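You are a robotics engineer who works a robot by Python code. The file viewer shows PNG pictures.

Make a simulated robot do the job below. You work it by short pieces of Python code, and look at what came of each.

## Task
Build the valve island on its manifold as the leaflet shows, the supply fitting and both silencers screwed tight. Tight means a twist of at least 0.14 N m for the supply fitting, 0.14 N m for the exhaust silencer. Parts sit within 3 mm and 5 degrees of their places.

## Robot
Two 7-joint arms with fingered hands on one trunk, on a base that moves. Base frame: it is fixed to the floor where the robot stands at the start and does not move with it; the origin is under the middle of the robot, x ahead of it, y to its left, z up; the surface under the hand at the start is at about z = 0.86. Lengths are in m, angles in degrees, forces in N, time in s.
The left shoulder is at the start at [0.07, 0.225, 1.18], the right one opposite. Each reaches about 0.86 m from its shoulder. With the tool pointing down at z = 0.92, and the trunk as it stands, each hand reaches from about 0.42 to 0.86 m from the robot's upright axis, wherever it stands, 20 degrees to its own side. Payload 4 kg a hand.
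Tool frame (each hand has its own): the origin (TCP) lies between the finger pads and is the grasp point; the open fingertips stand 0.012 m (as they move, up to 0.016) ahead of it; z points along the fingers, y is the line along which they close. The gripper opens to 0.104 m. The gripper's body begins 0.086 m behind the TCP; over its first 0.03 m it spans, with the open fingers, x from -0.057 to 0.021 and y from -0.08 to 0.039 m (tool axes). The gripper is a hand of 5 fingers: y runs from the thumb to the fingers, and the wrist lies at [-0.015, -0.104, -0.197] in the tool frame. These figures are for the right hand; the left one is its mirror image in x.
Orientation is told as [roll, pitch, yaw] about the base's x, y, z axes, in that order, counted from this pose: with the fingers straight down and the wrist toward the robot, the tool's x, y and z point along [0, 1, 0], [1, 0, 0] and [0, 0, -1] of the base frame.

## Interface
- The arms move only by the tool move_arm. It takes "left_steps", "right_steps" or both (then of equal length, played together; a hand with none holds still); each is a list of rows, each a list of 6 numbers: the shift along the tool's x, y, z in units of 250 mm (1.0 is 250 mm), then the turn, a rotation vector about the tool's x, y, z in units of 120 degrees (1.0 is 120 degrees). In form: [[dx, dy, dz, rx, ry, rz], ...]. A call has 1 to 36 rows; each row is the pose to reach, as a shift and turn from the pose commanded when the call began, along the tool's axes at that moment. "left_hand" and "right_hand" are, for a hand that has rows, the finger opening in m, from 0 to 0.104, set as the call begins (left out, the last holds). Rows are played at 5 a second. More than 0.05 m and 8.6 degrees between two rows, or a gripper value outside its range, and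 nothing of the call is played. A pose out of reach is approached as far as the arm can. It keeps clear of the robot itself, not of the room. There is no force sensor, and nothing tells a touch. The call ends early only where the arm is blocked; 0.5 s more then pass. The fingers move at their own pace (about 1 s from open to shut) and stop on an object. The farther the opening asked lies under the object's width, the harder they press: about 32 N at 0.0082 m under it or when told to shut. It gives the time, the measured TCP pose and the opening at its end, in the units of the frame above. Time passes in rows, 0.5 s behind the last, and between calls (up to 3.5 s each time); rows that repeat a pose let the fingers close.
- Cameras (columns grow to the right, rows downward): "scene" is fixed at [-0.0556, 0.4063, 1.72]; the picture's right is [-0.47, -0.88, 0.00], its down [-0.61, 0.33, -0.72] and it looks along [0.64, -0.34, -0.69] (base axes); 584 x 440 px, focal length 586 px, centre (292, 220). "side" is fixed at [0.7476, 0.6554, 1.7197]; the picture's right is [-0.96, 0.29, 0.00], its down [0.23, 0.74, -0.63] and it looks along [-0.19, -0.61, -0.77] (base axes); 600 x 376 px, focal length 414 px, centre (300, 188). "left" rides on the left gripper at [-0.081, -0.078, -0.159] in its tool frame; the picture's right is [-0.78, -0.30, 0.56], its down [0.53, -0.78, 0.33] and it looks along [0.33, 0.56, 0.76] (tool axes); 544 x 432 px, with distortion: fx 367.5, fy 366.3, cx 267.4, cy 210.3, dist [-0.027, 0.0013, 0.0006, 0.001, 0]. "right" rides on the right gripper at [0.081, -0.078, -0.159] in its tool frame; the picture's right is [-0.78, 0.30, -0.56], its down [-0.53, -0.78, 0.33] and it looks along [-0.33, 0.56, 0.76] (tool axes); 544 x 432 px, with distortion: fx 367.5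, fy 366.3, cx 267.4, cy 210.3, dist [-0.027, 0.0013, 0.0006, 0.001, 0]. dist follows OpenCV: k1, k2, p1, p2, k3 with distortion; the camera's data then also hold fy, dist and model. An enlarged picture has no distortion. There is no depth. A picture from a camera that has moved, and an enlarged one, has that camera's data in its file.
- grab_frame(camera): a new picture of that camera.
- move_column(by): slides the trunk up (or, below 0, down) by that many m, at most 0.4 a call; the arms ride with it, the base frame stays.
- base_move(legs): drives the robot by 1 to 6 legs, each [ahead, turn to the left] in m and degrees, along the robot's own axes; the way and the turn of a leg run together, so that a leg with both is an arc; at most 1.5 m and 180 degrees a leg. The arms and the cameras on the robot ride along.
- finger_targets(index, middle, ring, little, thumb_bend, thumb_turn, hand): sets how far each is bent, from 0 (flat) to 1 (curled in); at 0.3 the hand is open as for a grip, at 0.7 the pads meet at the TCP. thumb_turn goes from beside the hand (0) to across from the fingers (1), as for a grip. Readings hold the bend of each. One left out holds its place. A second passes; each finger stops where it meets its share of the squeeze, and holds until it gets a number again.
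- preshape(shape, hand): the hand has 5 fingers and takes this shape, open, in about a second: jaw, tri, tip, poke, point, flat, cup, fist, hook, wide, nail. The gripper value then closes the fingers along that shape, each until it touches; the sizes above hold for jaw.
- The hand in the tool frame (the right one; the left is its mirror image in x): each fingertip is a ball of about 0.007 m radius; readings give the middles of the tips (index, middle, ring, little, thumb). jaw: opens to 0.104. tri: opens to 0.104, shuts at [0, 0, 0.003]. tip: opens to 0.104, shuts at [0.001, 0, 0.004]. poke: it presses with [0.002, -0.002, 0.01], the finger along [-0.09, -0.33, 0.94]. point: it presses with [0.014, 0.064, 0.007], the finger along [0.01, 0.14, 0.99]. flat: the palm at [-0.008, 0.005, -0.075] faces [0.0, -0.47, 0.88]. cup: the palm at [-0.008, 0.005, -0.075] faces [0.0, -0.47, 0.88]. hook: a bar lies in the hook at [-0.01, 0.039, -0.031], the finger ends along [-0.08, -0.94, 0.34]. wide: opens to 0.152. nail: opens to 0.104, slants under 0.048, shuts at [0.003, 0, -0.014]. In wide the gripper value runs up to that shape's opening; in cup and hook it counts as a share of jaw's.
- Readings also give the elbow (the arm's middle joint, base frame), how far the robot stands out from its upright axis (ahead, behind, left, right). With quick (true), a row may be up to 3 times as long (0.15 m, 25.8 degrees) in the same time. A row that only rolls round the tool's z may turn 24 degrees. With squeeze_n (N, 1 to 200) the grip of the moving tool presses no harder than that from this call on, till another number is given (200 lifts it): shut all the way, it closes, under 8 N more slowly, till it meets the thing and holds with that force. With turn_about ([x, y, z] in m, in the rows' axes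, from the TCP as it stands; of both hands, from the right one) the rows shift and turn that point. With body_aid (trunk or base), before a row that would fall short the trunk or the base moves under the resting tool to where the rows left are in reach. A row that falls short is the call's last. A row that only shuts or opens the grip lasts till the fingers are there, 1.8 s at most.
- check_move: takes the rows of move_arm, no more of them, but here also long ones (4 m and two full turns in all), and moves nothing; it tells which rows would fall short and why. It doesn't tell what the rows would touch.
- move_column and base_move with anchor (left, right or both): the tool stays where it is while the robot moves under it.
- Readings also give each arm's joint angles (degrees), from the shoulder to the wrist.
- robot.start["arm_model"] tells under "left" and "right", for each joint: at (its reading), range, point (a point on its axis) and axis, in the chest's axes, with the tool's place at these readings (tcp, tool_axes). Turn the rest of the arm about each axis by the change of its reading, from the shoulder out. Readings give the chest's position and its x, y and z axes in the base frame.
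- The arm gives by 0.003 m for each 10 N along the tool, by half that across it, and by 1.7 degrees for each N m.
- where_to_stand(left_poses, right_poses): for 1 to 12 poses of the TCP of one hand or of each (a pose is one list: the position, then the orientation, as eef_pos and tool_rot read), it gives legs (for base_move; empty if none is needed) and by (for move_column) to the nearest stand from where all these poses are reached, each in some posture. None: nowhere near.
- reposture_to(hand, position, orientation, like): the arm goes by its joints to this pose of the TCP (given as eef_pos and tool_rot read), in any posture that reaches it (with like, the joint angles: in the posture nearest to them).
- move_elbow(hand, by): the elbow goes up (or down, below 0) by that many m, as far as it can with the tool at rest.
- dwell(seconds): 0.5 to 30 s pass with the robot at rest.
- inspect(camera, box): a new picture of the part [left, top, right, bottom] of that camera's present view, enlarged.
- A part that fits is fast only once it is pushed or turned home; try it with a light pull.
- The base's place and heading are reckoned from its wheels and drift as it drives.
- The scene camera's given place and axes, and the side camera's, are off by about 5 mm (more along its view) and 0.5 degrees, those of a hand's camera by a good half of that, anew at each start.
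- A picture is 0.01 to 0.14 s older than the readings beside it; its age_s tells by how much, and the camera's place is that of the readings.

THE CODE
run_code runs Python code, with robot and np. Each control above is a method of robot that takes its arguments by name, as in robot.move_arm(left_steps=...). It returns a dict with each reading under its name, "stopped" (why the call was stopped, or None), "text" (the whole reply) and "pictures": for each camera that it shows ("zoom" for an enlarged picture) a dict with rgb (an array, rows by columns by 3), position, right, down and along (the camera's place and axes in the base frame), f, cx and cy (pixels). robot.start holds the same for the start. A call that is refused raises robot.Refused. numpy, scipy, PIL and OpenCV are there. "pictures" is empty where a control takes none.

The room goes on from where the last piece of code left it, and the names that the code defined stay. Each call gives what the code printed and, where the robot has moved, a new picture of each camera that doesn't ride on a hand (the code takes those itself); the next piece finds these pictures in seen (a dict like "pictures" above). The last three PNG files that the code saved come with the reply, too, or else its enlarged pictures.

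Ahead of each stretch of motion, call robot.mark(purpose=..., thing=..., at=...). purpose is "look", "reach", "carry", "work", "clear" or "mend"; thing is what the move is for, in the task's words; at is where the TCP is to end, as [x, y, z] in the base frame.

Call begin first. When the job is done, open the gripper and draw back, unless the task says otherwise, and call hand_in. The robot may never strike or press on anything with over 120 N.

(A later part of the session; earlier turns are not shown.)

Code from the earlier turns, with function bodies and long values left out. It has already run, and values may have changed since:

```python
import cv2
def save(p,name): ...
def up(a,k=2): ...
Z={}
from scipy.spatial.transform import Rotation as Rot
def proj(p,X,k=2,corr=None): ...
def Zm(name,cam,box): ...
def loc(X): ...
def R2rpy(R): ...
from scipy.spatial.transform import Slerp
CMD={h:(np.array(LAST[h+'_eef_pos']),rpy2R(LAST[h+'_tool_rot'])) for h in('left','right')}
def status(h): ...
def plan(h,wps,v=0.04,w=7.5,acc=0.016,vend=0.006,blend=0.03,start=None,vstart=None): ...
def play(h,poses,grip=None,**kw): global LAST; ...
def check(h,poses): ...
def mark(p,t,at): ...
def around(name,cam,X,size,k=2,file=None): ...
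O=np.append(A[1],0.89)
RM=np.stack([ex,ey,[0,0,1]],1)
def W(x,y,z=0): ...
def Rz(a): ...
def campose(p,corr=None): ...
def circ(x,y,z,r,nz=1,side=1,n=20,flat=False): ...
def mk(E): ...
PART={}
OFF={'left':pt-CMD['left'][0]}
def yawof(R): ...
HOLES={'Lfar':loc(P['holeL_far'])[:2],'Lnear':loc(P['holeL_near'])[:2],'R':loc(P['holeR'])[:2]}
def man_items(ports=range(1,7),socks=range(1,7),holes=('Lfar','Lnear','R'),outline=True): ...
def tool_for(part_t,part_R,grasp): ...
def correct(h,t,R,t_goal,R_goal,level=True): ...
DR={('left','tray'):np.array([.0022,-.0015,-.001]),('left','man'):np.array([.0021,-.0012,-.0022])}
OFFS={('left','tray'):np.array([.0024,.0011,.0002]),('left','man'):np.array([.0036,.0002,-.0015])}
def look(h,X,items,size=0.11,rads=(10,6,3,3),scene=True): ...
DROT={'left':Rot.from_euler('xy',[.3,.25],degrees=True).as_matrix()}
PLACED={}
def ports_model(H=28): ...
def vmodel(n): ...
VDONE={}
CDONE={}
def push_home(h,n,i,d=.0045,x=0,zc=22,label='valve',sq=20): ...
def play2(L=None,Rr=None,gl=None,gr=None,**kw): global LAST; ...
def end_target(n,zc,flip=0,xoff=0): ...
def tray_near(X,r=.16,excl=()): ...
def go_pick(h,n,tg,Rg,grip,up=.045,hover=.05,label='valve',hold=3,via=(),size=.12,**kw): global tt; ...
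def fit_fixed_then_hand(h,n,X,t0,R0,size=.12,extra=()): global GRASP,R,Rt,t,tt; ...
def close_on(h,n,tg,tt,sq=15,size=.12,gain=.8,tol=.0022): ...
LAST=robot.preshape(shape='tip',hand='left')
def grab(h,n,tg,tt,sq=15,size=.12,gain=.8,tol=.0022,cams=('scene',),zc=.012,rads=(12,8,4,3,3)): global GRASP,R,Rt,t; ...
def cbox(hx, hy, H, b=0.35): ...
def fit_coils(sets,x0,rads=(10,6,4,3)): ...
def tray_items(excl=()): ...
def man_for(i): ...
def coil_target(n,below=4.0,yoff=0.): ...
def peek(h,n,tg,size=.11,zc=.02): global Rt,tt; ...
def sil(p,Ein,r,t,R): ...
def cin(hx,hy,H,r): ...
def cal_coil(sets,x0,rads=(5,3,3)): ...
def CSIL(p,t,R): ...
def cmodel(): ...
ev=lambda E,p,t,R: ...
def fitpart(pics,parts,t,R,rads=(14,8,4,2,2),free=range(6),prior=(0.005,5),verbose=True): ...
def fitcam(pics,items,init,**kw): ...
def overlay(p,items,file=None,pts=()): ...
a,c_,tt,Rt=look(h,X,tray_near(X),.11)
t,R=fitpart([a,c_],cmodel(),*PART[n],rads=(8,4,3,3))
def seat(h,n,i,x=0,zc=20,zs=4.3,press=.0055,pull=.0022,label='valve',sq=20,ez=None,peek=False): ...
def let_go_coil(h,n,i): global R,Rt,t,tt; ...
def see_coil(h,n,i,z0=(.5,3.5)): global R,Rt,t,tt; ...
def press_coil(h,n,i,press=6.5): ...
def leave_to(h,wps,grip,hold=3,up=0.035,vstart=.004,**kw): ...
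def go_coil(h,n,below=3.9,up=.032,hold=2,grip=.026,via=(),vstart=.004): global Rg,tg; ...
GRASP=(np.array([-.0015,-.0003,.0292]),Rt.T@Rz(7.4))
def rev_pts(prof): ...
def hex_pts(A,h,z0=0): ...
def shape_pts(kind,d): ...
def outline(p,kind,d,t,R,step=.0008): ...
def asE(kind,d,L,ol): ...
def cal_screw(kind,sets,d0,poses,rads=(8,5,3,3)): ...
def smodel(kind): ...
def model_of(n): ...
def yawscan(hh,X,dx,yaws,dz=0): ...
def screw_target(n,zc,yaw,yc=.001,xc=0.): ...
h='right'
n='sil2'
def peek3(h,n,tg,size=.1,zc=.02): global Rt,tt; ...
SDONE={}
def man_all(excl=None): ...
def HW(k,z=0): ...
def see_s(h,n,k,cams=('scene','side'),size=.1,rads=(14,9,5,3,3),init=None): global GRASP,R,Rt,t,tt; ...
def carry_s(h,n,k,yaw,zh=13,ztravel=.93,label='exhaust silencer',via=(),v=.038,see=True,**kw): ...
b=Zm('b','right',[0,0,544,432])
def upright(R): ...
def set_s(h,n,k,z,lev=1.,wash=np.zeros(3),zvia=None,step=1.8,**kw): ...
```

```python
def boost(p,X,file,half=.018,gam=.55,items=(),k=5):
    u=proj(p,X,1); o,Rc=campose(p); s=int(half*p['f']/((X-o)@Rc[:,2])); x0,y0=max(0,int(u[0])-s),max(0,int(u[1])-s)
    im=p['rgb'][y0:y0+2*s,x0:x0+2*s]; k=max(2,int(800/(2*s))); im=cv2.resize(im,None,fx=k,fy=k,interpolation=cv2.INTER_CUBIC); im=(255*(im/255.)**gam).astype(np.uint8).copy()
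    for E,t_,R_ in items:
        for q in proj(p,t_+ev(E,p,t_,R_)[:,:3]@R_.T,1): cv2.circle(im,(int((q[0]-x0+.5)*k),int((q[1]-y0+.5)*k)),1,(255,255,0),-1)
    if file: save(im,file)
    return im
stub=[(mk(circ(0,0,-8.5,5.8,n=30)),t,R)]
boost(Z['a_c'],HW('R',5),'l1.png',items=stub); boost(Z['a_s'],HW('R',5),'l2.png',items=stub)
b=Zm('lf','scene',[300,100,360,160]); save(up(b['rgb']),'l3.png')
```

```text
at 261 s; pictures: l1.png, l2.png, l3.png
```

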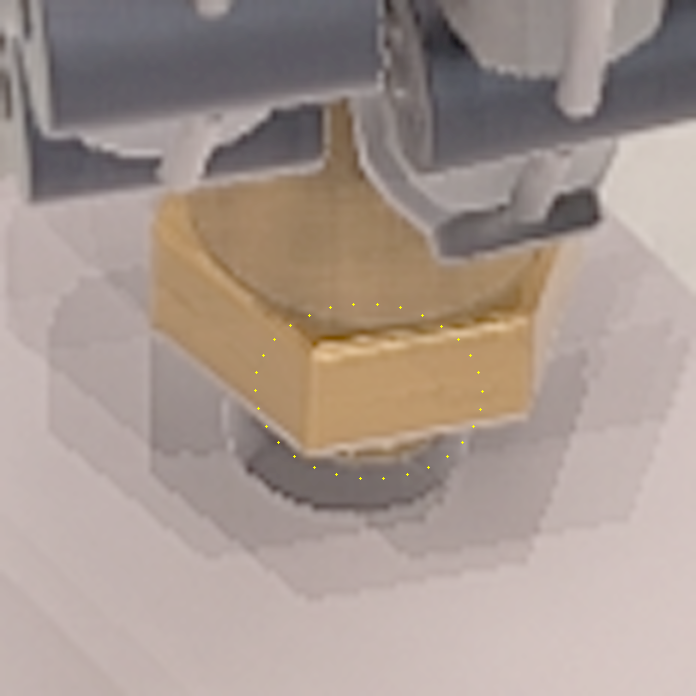

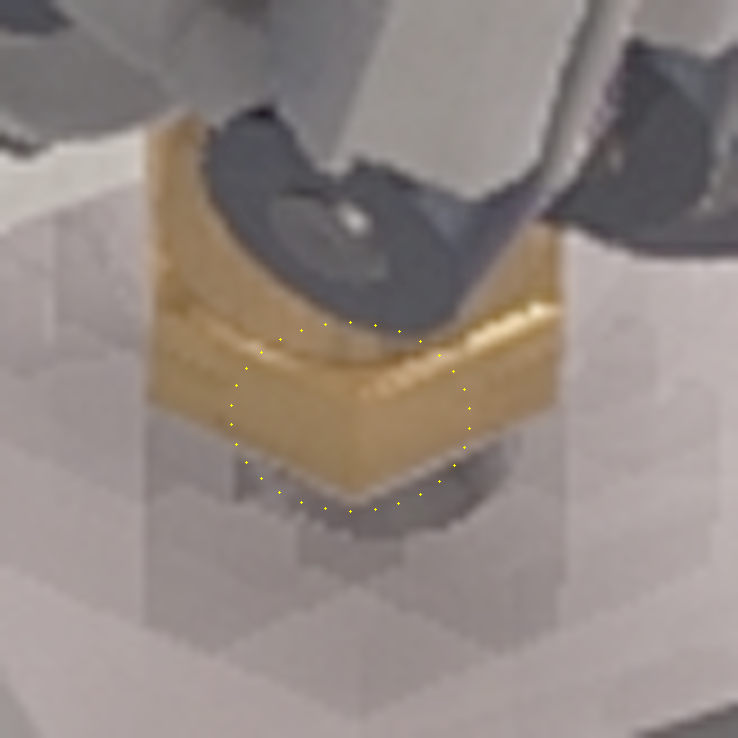

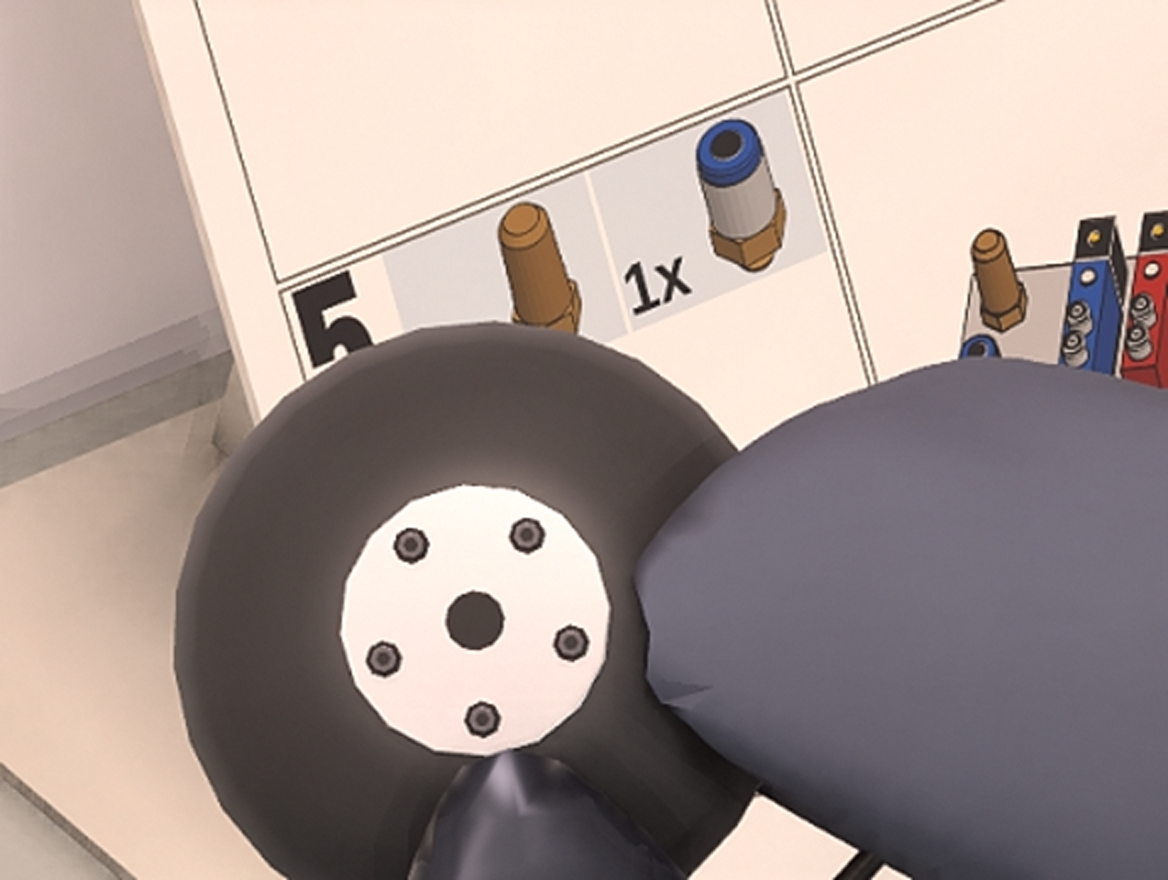

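```python
set_s(h,n,'R',4.8,zvia=8.4,lev=.8,step=1.5)
```

```text
right t 262.7 stopped None pos [0.5262, -0.0022, 0.9287] rot [2.3, -3.9, 155.6] err mm [1.9378 0.2788 1.8773] gap 0.0045 q [79.4, 12.0, -83.9, 67.9, 119.2, -98.3, -96.7]
  tips [[0.0132, 0.0119, 0.0051], [-0.009, 0.0016, 0.0012], [-0.0258, -0.0054, -0.0652], [-0.0359, -0.0054, -0.0698], [-0.0041, -0.0072, 0.0011]]
  cam n [38, 12, 51, 19, 44, 14, 29, 43, 56, 83] med 0.24 shift [-0.8 -0.9  0.2] [-0.02 -0.01  0.07]
tcp map [ 0.5284 -0.005   0.9281] [  2.3  -3.9 155.7] -reading [ 2.2 -2.8 -0.6] -cmd [ 4.2 -2.5  1.3]
  fit n [139, 109, 104] med 0.49 bias [0. 0. 0.]
at [-0.441  -0.1585  6.1519] lean x,y [-0.0252  0.8964] hex 96.9 | in tool [ 3.3994  0.9637 32.2659] change [ 0.1845  1.2694 -0.5135] [  1.106    1.9945 -24.6431]
at 263 s; pictures: scene, side, l1.png, l2.png, l3.png
```

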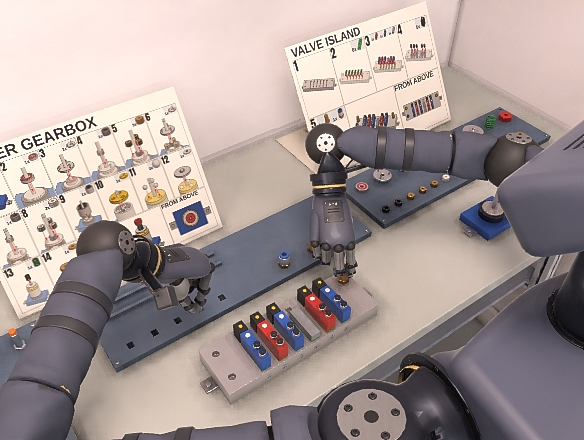

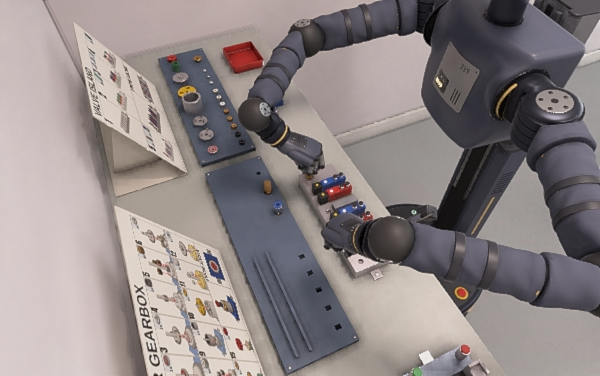

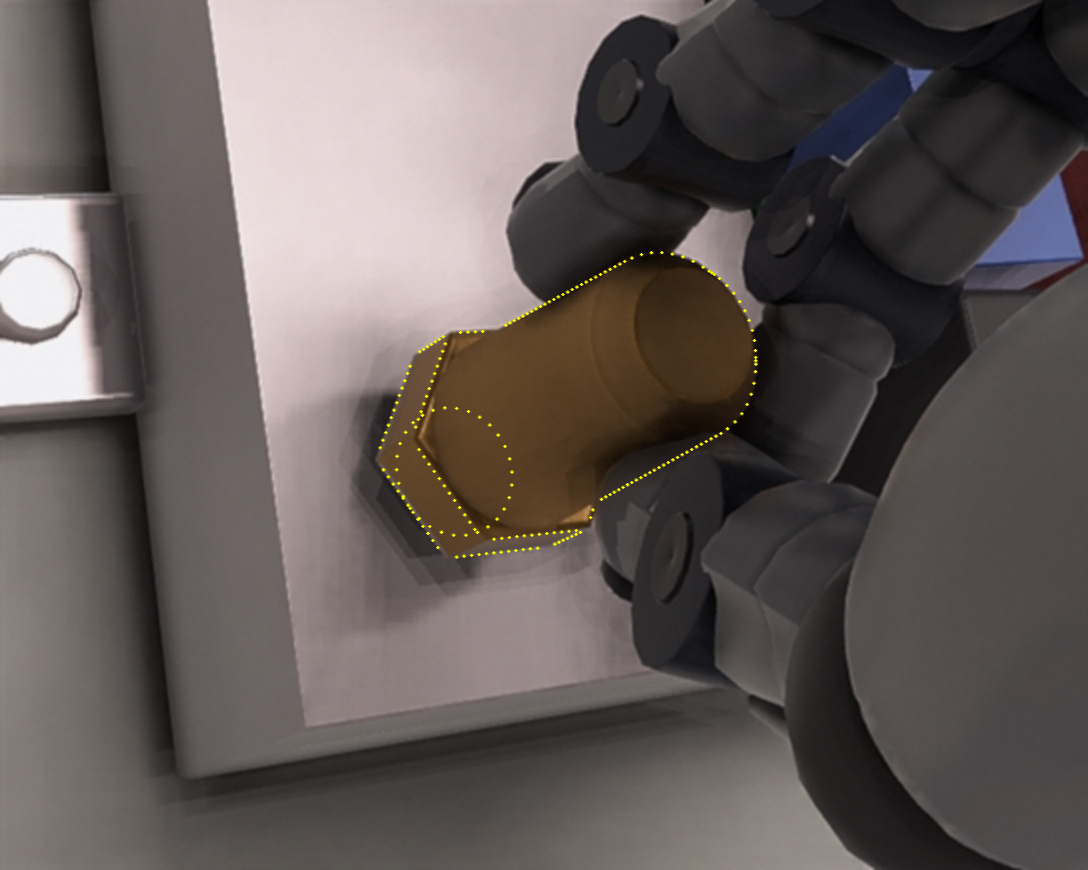

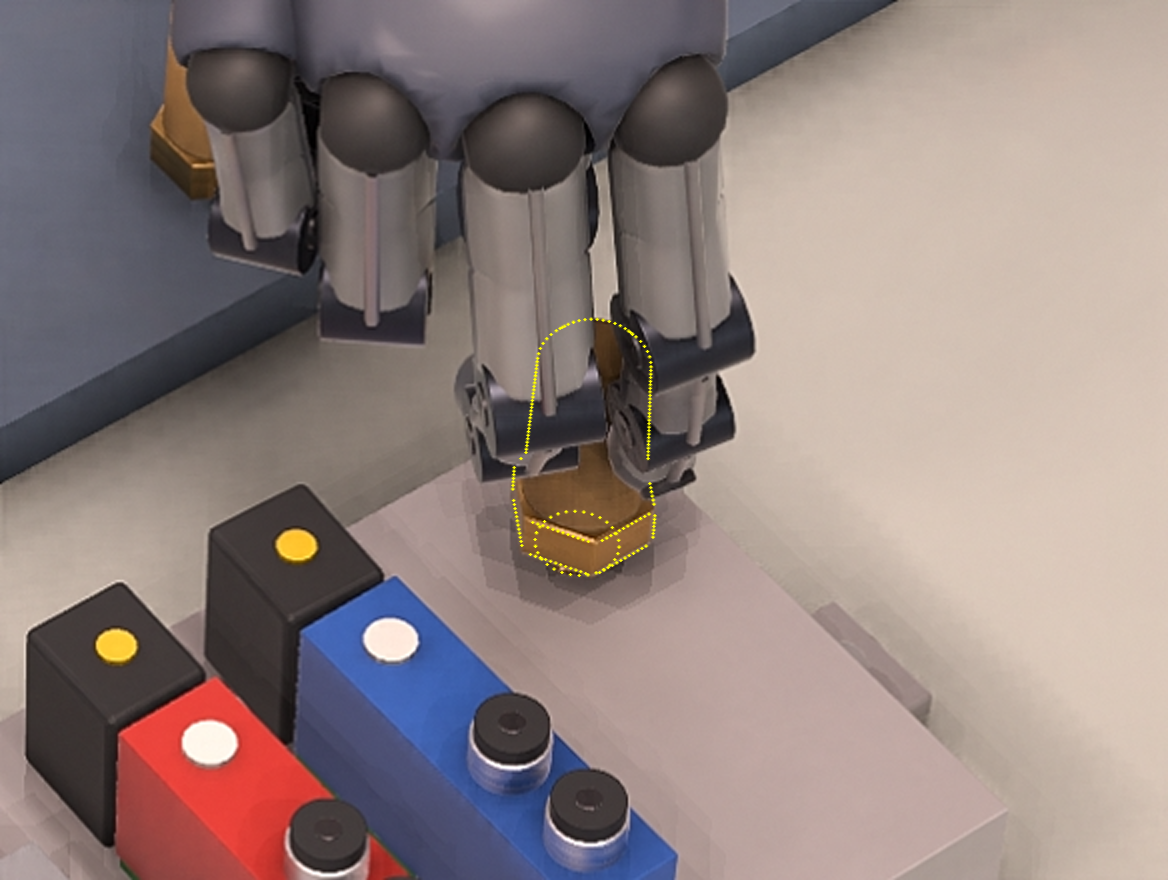

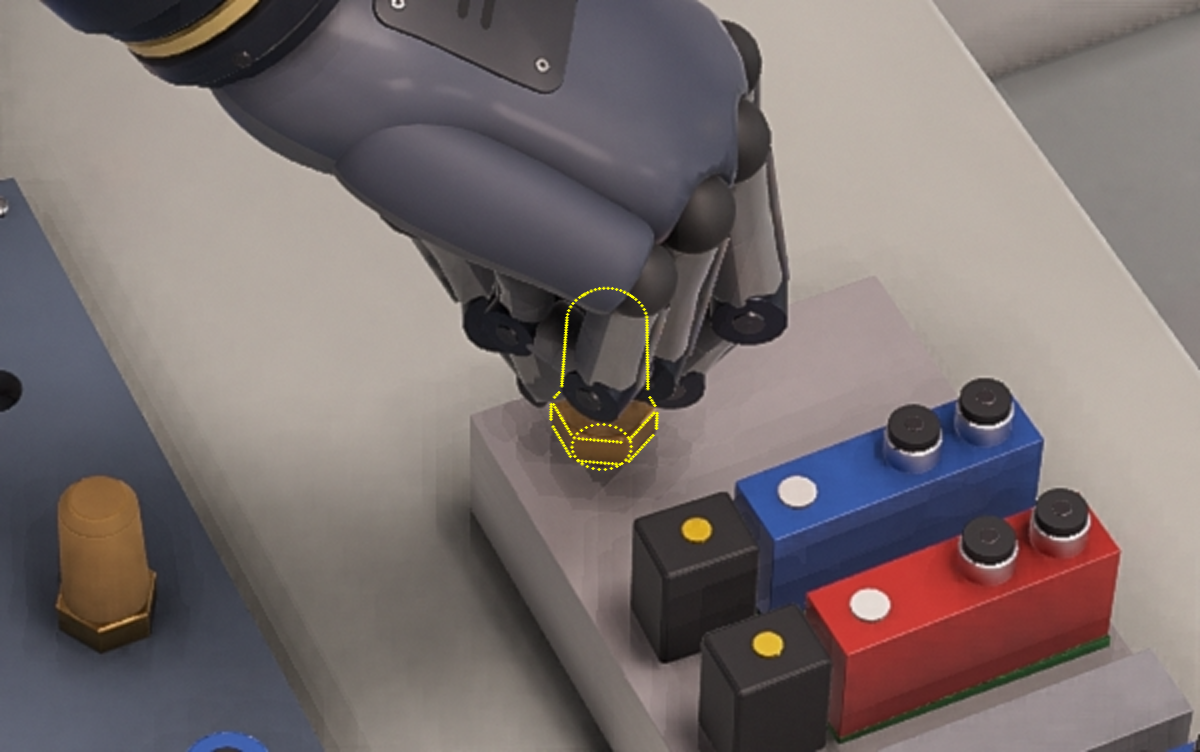

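```python
print(LAST['text'])
print(CMD['right'][0], R2rpy(CMD['right'][1]))
see_s('right','sil2','R')
```

```text
t: 262.7
left_eef_pos: [0.53, 0.2697, 0.9741]
left_tool_rot: [0.2, -0.2, -74.8]
left_finger_gap: 0.0
left_shape: tip
left_bend: [0.7, 1.0, 1.0, 1.0, 0.71, 1.0]
left_fingertips: [[-0.0016, 0.0021, 0.0036], [0.0077, -0.0021, -0.0588], [0.0256, -0.0049, -0.0655], [0.0366, -0.0059, -0.0708], [0.0034, -0.0048, 0.0023]]
left_joint angles: [80.8, 72.0, -80.6, 106.4, 113.3, -63.9, -46.4]
left_elbow: [0.2516, 0.5335, 1.1649]
right_eef_pos: [0.5262, -0.0022, 0.9287]
right_tool_rot: [2.3, -3.9, 155.6]
right_finger_gap: 0.0045
right_shape: tri
right_bend: [0.64, 0.72, 1.0, 1.0, 0.67, 1.0]
right_fingertips: [[0.0132, 0.0119, 0.0051], [-0.009, 0.0016, 0.0012], [-0.0258, -0.0054, -0.0652], [-0.0359, -0.0054, -0.0698], [-0.0041, -0.0072, 0.0011]]
right_joint angles: [79.4, 12.0, -83.9, 67.9, 119.2, -98.3, -96.7]
right_elbow: [0.4506, -0.2749, 1.1226]
right joints allow a turn about the tool's z of: [250.0, -80.0]
trunk travel left (down, up): [-0.676, 0.264]
robot x, y, heading: [0.0599, 0.0001, -0.2]
stands out: [0.648, 0.27, 0.602, 0.345]
chest position: [0.0586, 0.0005, 1.1818]
chest axes: [[1.0, 0.0004, 0.0], [-0.0004, 1.0, -0.0002], [0.0, 0.0002, 1.0]]
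[ 0.5243 -0.0025  0.9268] [  2.2839  -3.9169 155.3977]
  cam n [37, 11, 51, 19, 44, 14, 28, 43, 56, 81] med 0.25 shift [-0.5 -0.7  0.2] [-0.02 -0.02  0.07]
tcp map [ 0.5284 -0.005   0.9281] [  2.3  -3.9 155.7] -reading [ 2.2 -2.8 -0.6] -cmd [ 4.2 -2.5  1.3]
  fit n [140, 101, 99] med 0.52 bias [0. 0. 0.]
at [-0.4509 -0.1341  6.1766] lean x,y [0.0095 0.7924] hex 97.1 | in tool [ 3.3772  0.9944 32.2627] change [-0.0222  0.0306 -0.0031] [-0.0828 -0.0539 -0.2067]
at 263 s; pictures: l1.png, l2.png, l3.png
```

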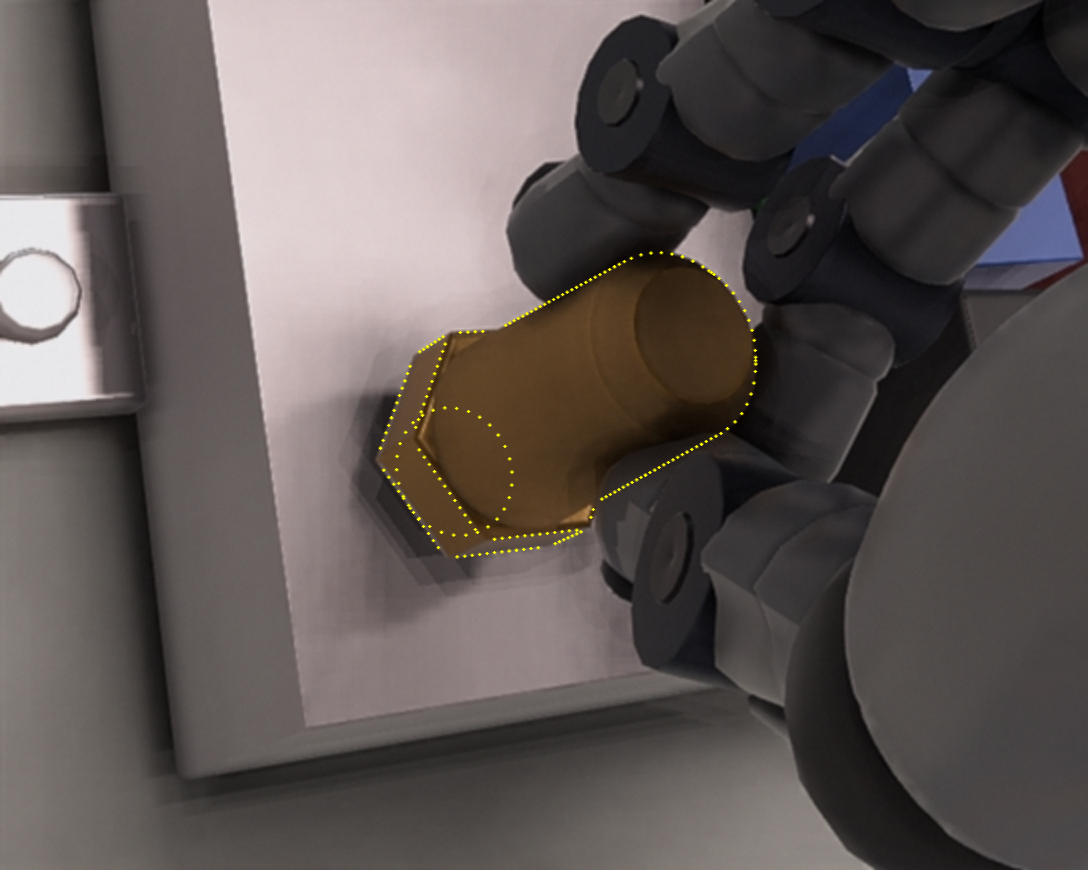

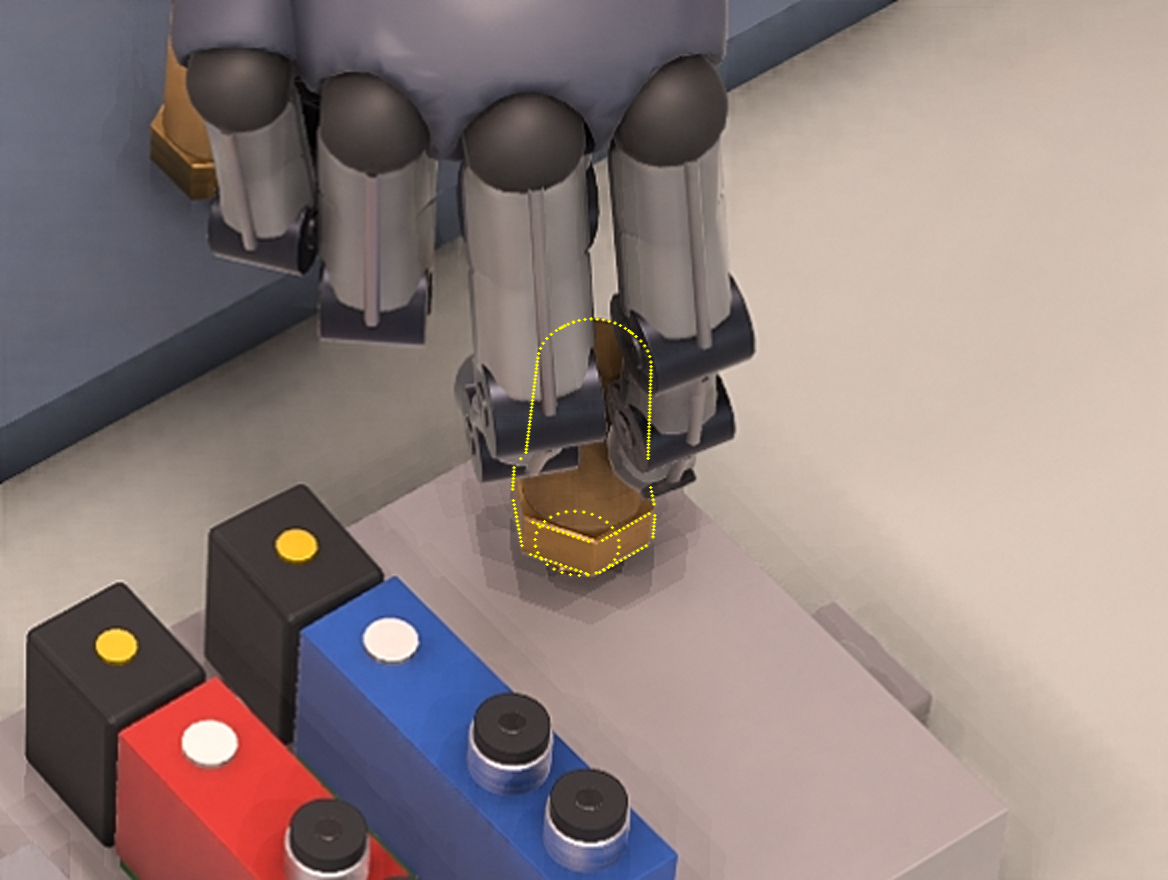

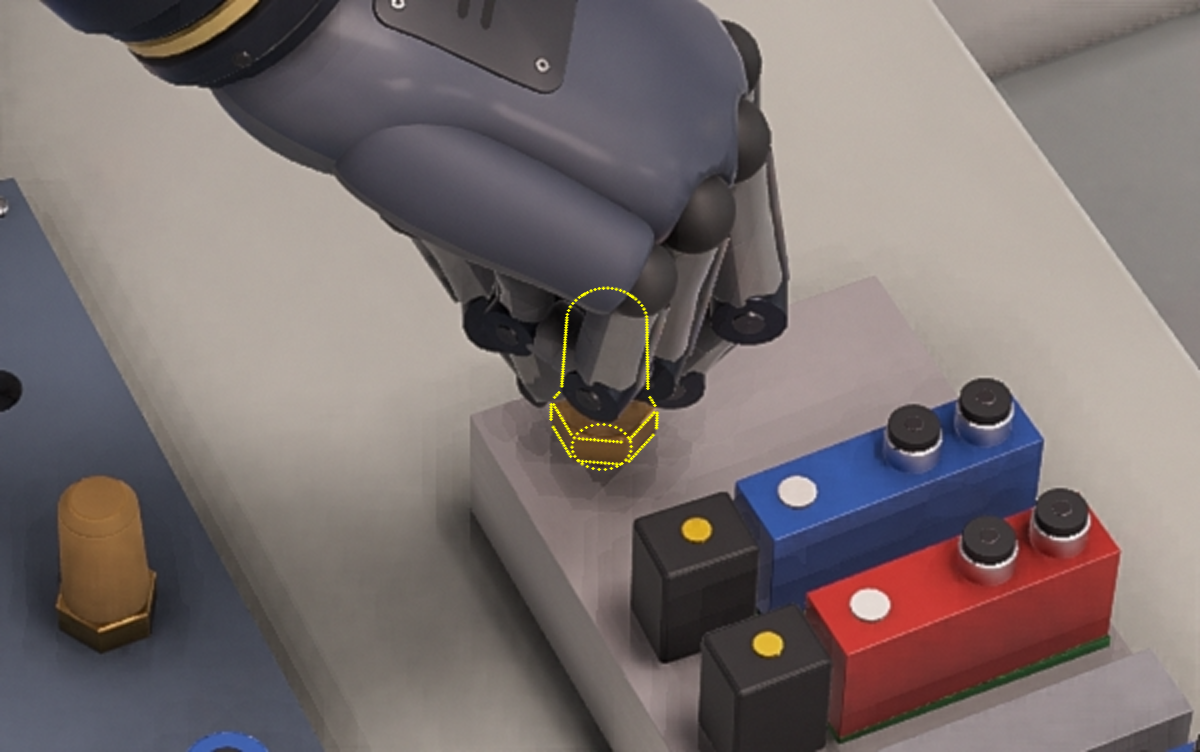

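```python
def spin(h,axis,dyaw,shift=np.zeros(3),step=8.3,ease=True,start=None,sprof=None):
    """poses that turn the commanded pose about the upright axis through 'axis' (commanded frame), with a shift spread over the way"""
    p0,R0=start or CMD[h]; n=int(np.ceil(abs(dyaw)/step))
    w=np.ones(n+(1 if ease else 0))
    if ease: w[0]=.55; w[-1]=.5
    s=np.cumsum(w)/w.sum(); a=np.array([axis[0],axis[1],0.])
    return [(a+Rz(dyaw*u)@(p0-a)+np.array(shift)*(u if sprof is None else sprof(u)),Rz(dyaw*u)@R0) for u in s]
print(Rz(10)); print(OFFS, DR)
h='right'; n='sil2'
ax=(t+R[:,2]*0.0)-OFF[h]
ps=spin(h,ax,-100,shift=np.array([3.2,-1.3,-0.3])/1000,sprof=lambda u:min(1,u/.65))
print(len(ps),check(h,ps)); print(ps[-1][0],R2rpy(ps[-1][1]))
```

```text
[[ 0.9848 -0.1736  0.    ]
 [ 0.1736  0.9848  0.    ]
 [ 0.      0.      1.    ]]
{('left', 'tray'): array([ 0.0016,  0.0012, -0.0004]), ('left', 'man'): array([ 0.0032, -0.    ,  0.0013]), ('right', 'tray'): array([ 0.0021, -0.0011, -0.0007]), ('right', 'man'): array([ 0.0035, -0.0023,  0.0008])} {('left', 'tray'): array([ 0.002 , -0.0015, -0.0014]), ('left', 'man'): array([ 0.0023, -0.0015, -0.002 ]), ('right', 'tray'): array([ 0.0007, -0.0019, -0.0006]), ('right', 'man'): array([ 0.0026, -0.0024, -0.0007])}
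14 every row is in reach
right fingertips at the last pose, as now bent (base frame): [[0.521, 0.006, 0.923], [0.534, -0.015, 0.926], [0.543, -0.034, 0.99], [0.553, -0.042, 0.995], [0.524, -0.02, 0.925]]
[ 0.5247 -0.012   0.9265] [ 2.2839 -3.9169 55.3977]
at 263 s; pictures: scene, side
```

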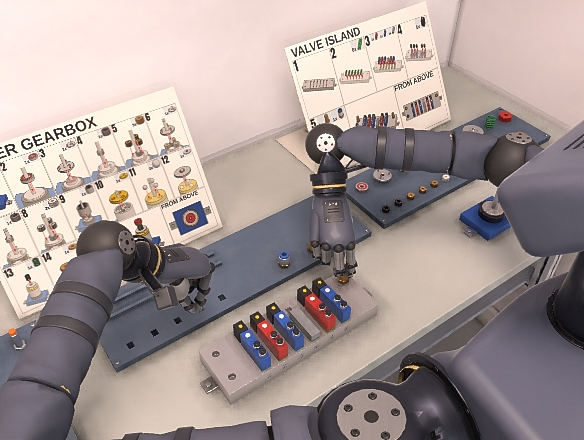

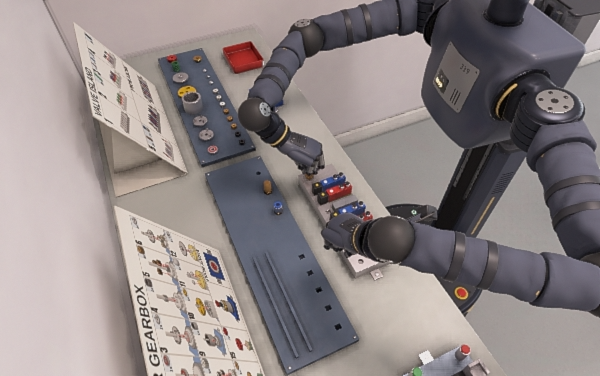

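```python
ps=spin(h,ax,-48,shift=np.array([1.3,-0.6,-0.2])/1000)
mark('work','exhaust silencer',ps[-1][0])
play(h,ps); status(h); see_s(h,n,'R')
```

```text
right t 264.6 stopped None pos [0.526, -0.0059, 0.929] rot [2.4, -3.9, 107.7] err mm [-0.1709  1.7314  2.3773] gap 0.0024 q [77.8, 30.2, -84.0, 92.0, 112.8, -64.9, -53.3]
  tips [[0.0118, 0.0094, 0.0047], [-0.0106, 0.0012, 0.0009], [-0.0258, -0.0054, -0.0652], [-0.0359, -0.0054, -0.0698], [-0.0063, -0.0086, 0.0007]]
  cam n [37, 14, 17, 54, 66, 14, 54, 72, 10, 57, 14, 9, 105, 171, 23, 78, 96, 213, 20, 158, 228, 20, 50, 173, 27, 68, 22, 29] med 0.39 shift [-1.1 -1.2 -0. ] [ 0.05 -0.26  0.11]
tcp map [ 0.5275 -0.0095  0.9283] [  2.1  -3.9 107.8] -reading [ 1.5 -3.6 -0.7] -cmd [ 1.4 -1.8  1.7]
  fit n [129, 154, 126] med 0.57 bias [0. 0. 0.]
at [-0.3161  0.0167  5.9806] lean x,y [0.1855 0.0533] hex 55.6 | in tool [ 1.8984  0.5584 32.5024] change [-1.4788 -0.4359  0.2397] [-0.2022  0.1497 -6.3868]
at 265 s; pictures: scene, side, l1.png, l2.png, l3.png
```

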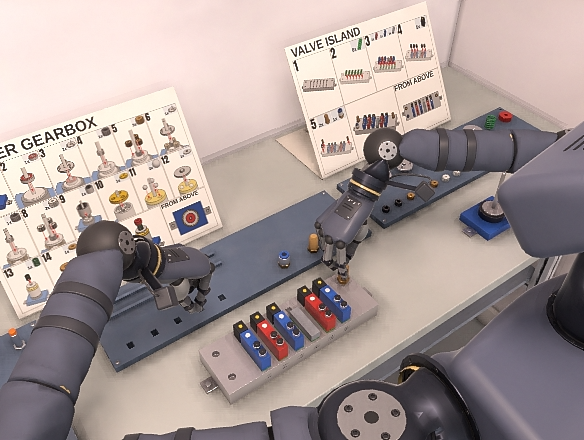

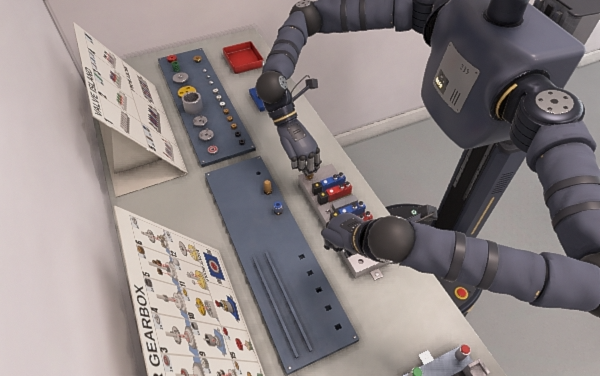

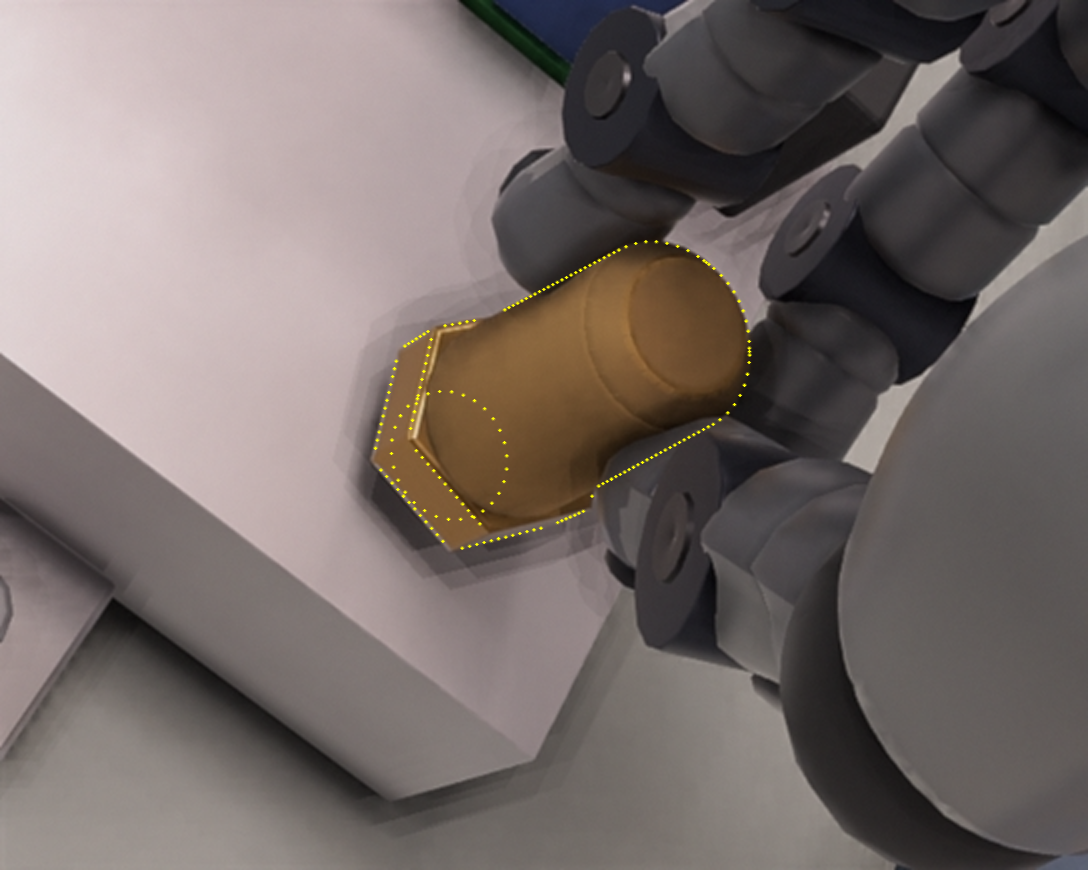

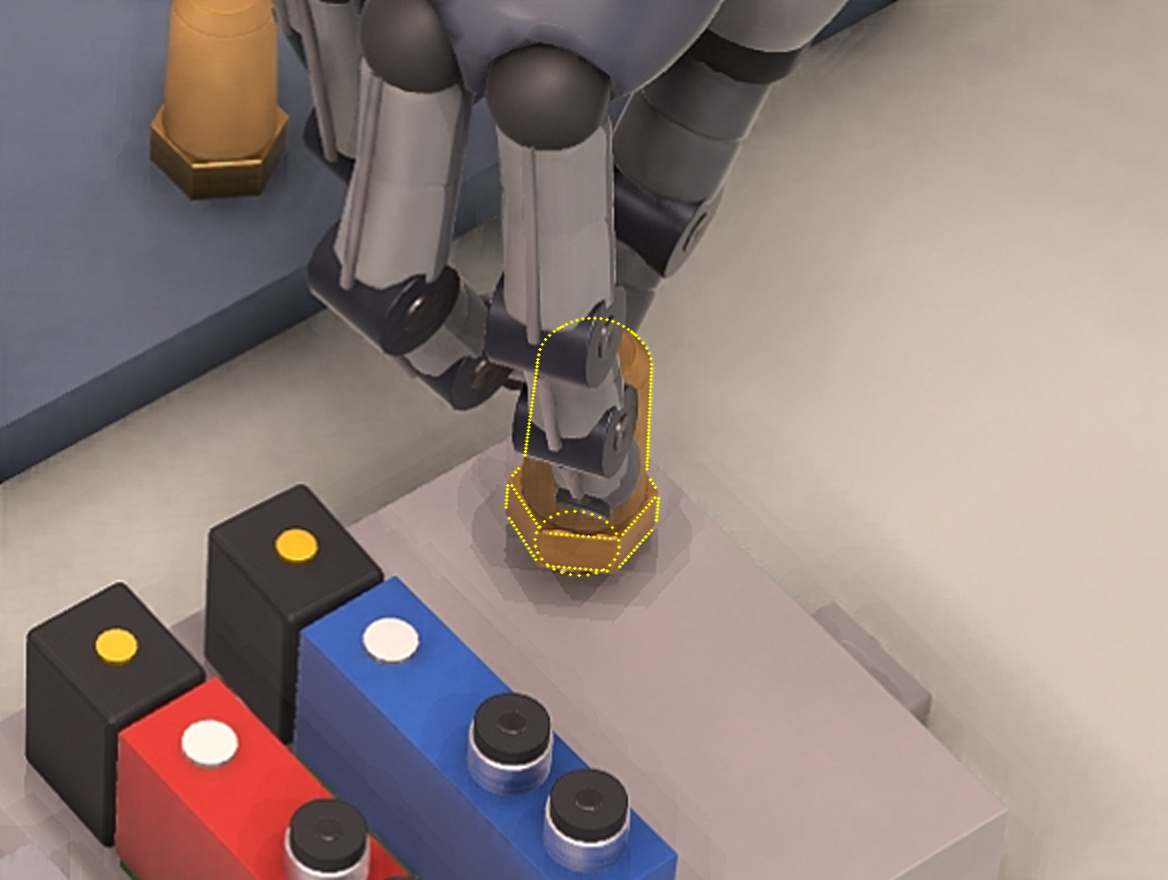

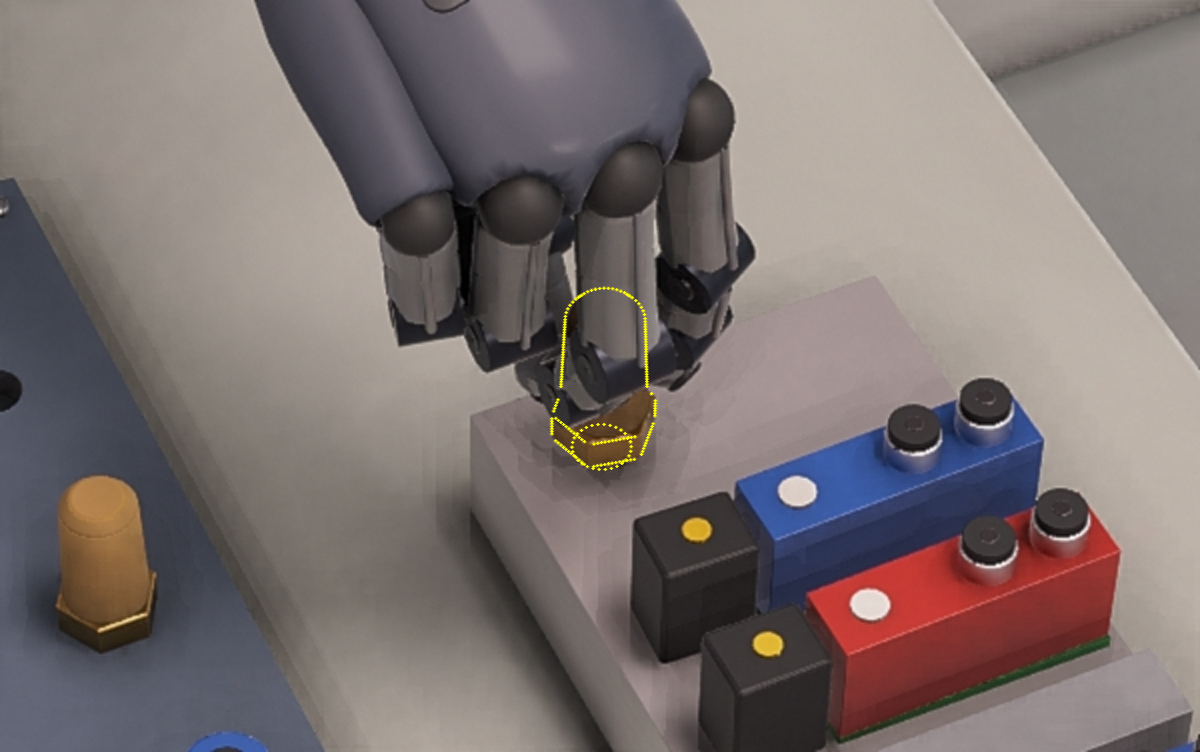

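```python
LOG=[(155.4,97.1,6.18),(107.4,55.6,5.98)]
ax=t-OFF[h]
ps=spin(h,ax,-155,shift=np.array([0.6,-0.3,-0.2])/1000)
c=check(h,ps); print(len(ps),c); assert c.startswith('every row')
mark('work','exhaust silencer',ps[-1][0])
play(h,ps); status(h); print(LAST["right joints allow a turn about the tool's z of"]); see_s(h,n,'R')
```

```text
20 every row is in reach
right fingertips at the last pose, as now bent (base frame): [[0.535, -0.005, 0.923], [0.512, -0.014, 0.925], [0.493, -0.017, 0.99], [0.484, -0.025, 0.995], [0.51, -0.004, 0.925]]
right t 269.1 stopped None pos [0.5216, -0.008, 0.9283] rot [2.2, -4.3, -47.5] err mm [ 2.7683 -1.6245  1.8773] gap 0.0015 q [86.6, 6.2, -98.7, 105.8, 59.5, -115.8, 144.4]
  tips [[0.0075, 0.0103, 0.0047], [-0.0117, 0.0009, 0.0014], [-0.0258, -0.0054, -0.0652], [-0.0359, -0.0054, -0.0698], [-0.0074, -0.0081, 0.0011]]
[30.0, -120.0]
  cam n [33, 19, 33, 40, 20, 59, 34, 84, 57, 136, 12, 146, 20, 111, 12] med 0.43 shift [-2.5  1.5 -2. ] [-0.08  0.44 -0.2 ]
tcp map [ 0.5214 -0.0092  0.9255] [  1.8  -4.1 -47.7] -reading [-0.2 -1.2 -2.8] -cmd [ 2.6 -2.8 -0.9]
  fit n [126, 101, 112] med 0.58 bias [0. 0. 0.]
at [-0.2219  0.1455  5.2725] lean x,y [-0.233  0.477] hex -93.8 | in tool [ 1.8564 -1.6523 30.3101] change [-0.042  -2.2107 -2.1923] [-0.1439  0.431  -6.081 ]
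at 269 s; pictures: scene, side, l1.png, l2.png, l3.png
```

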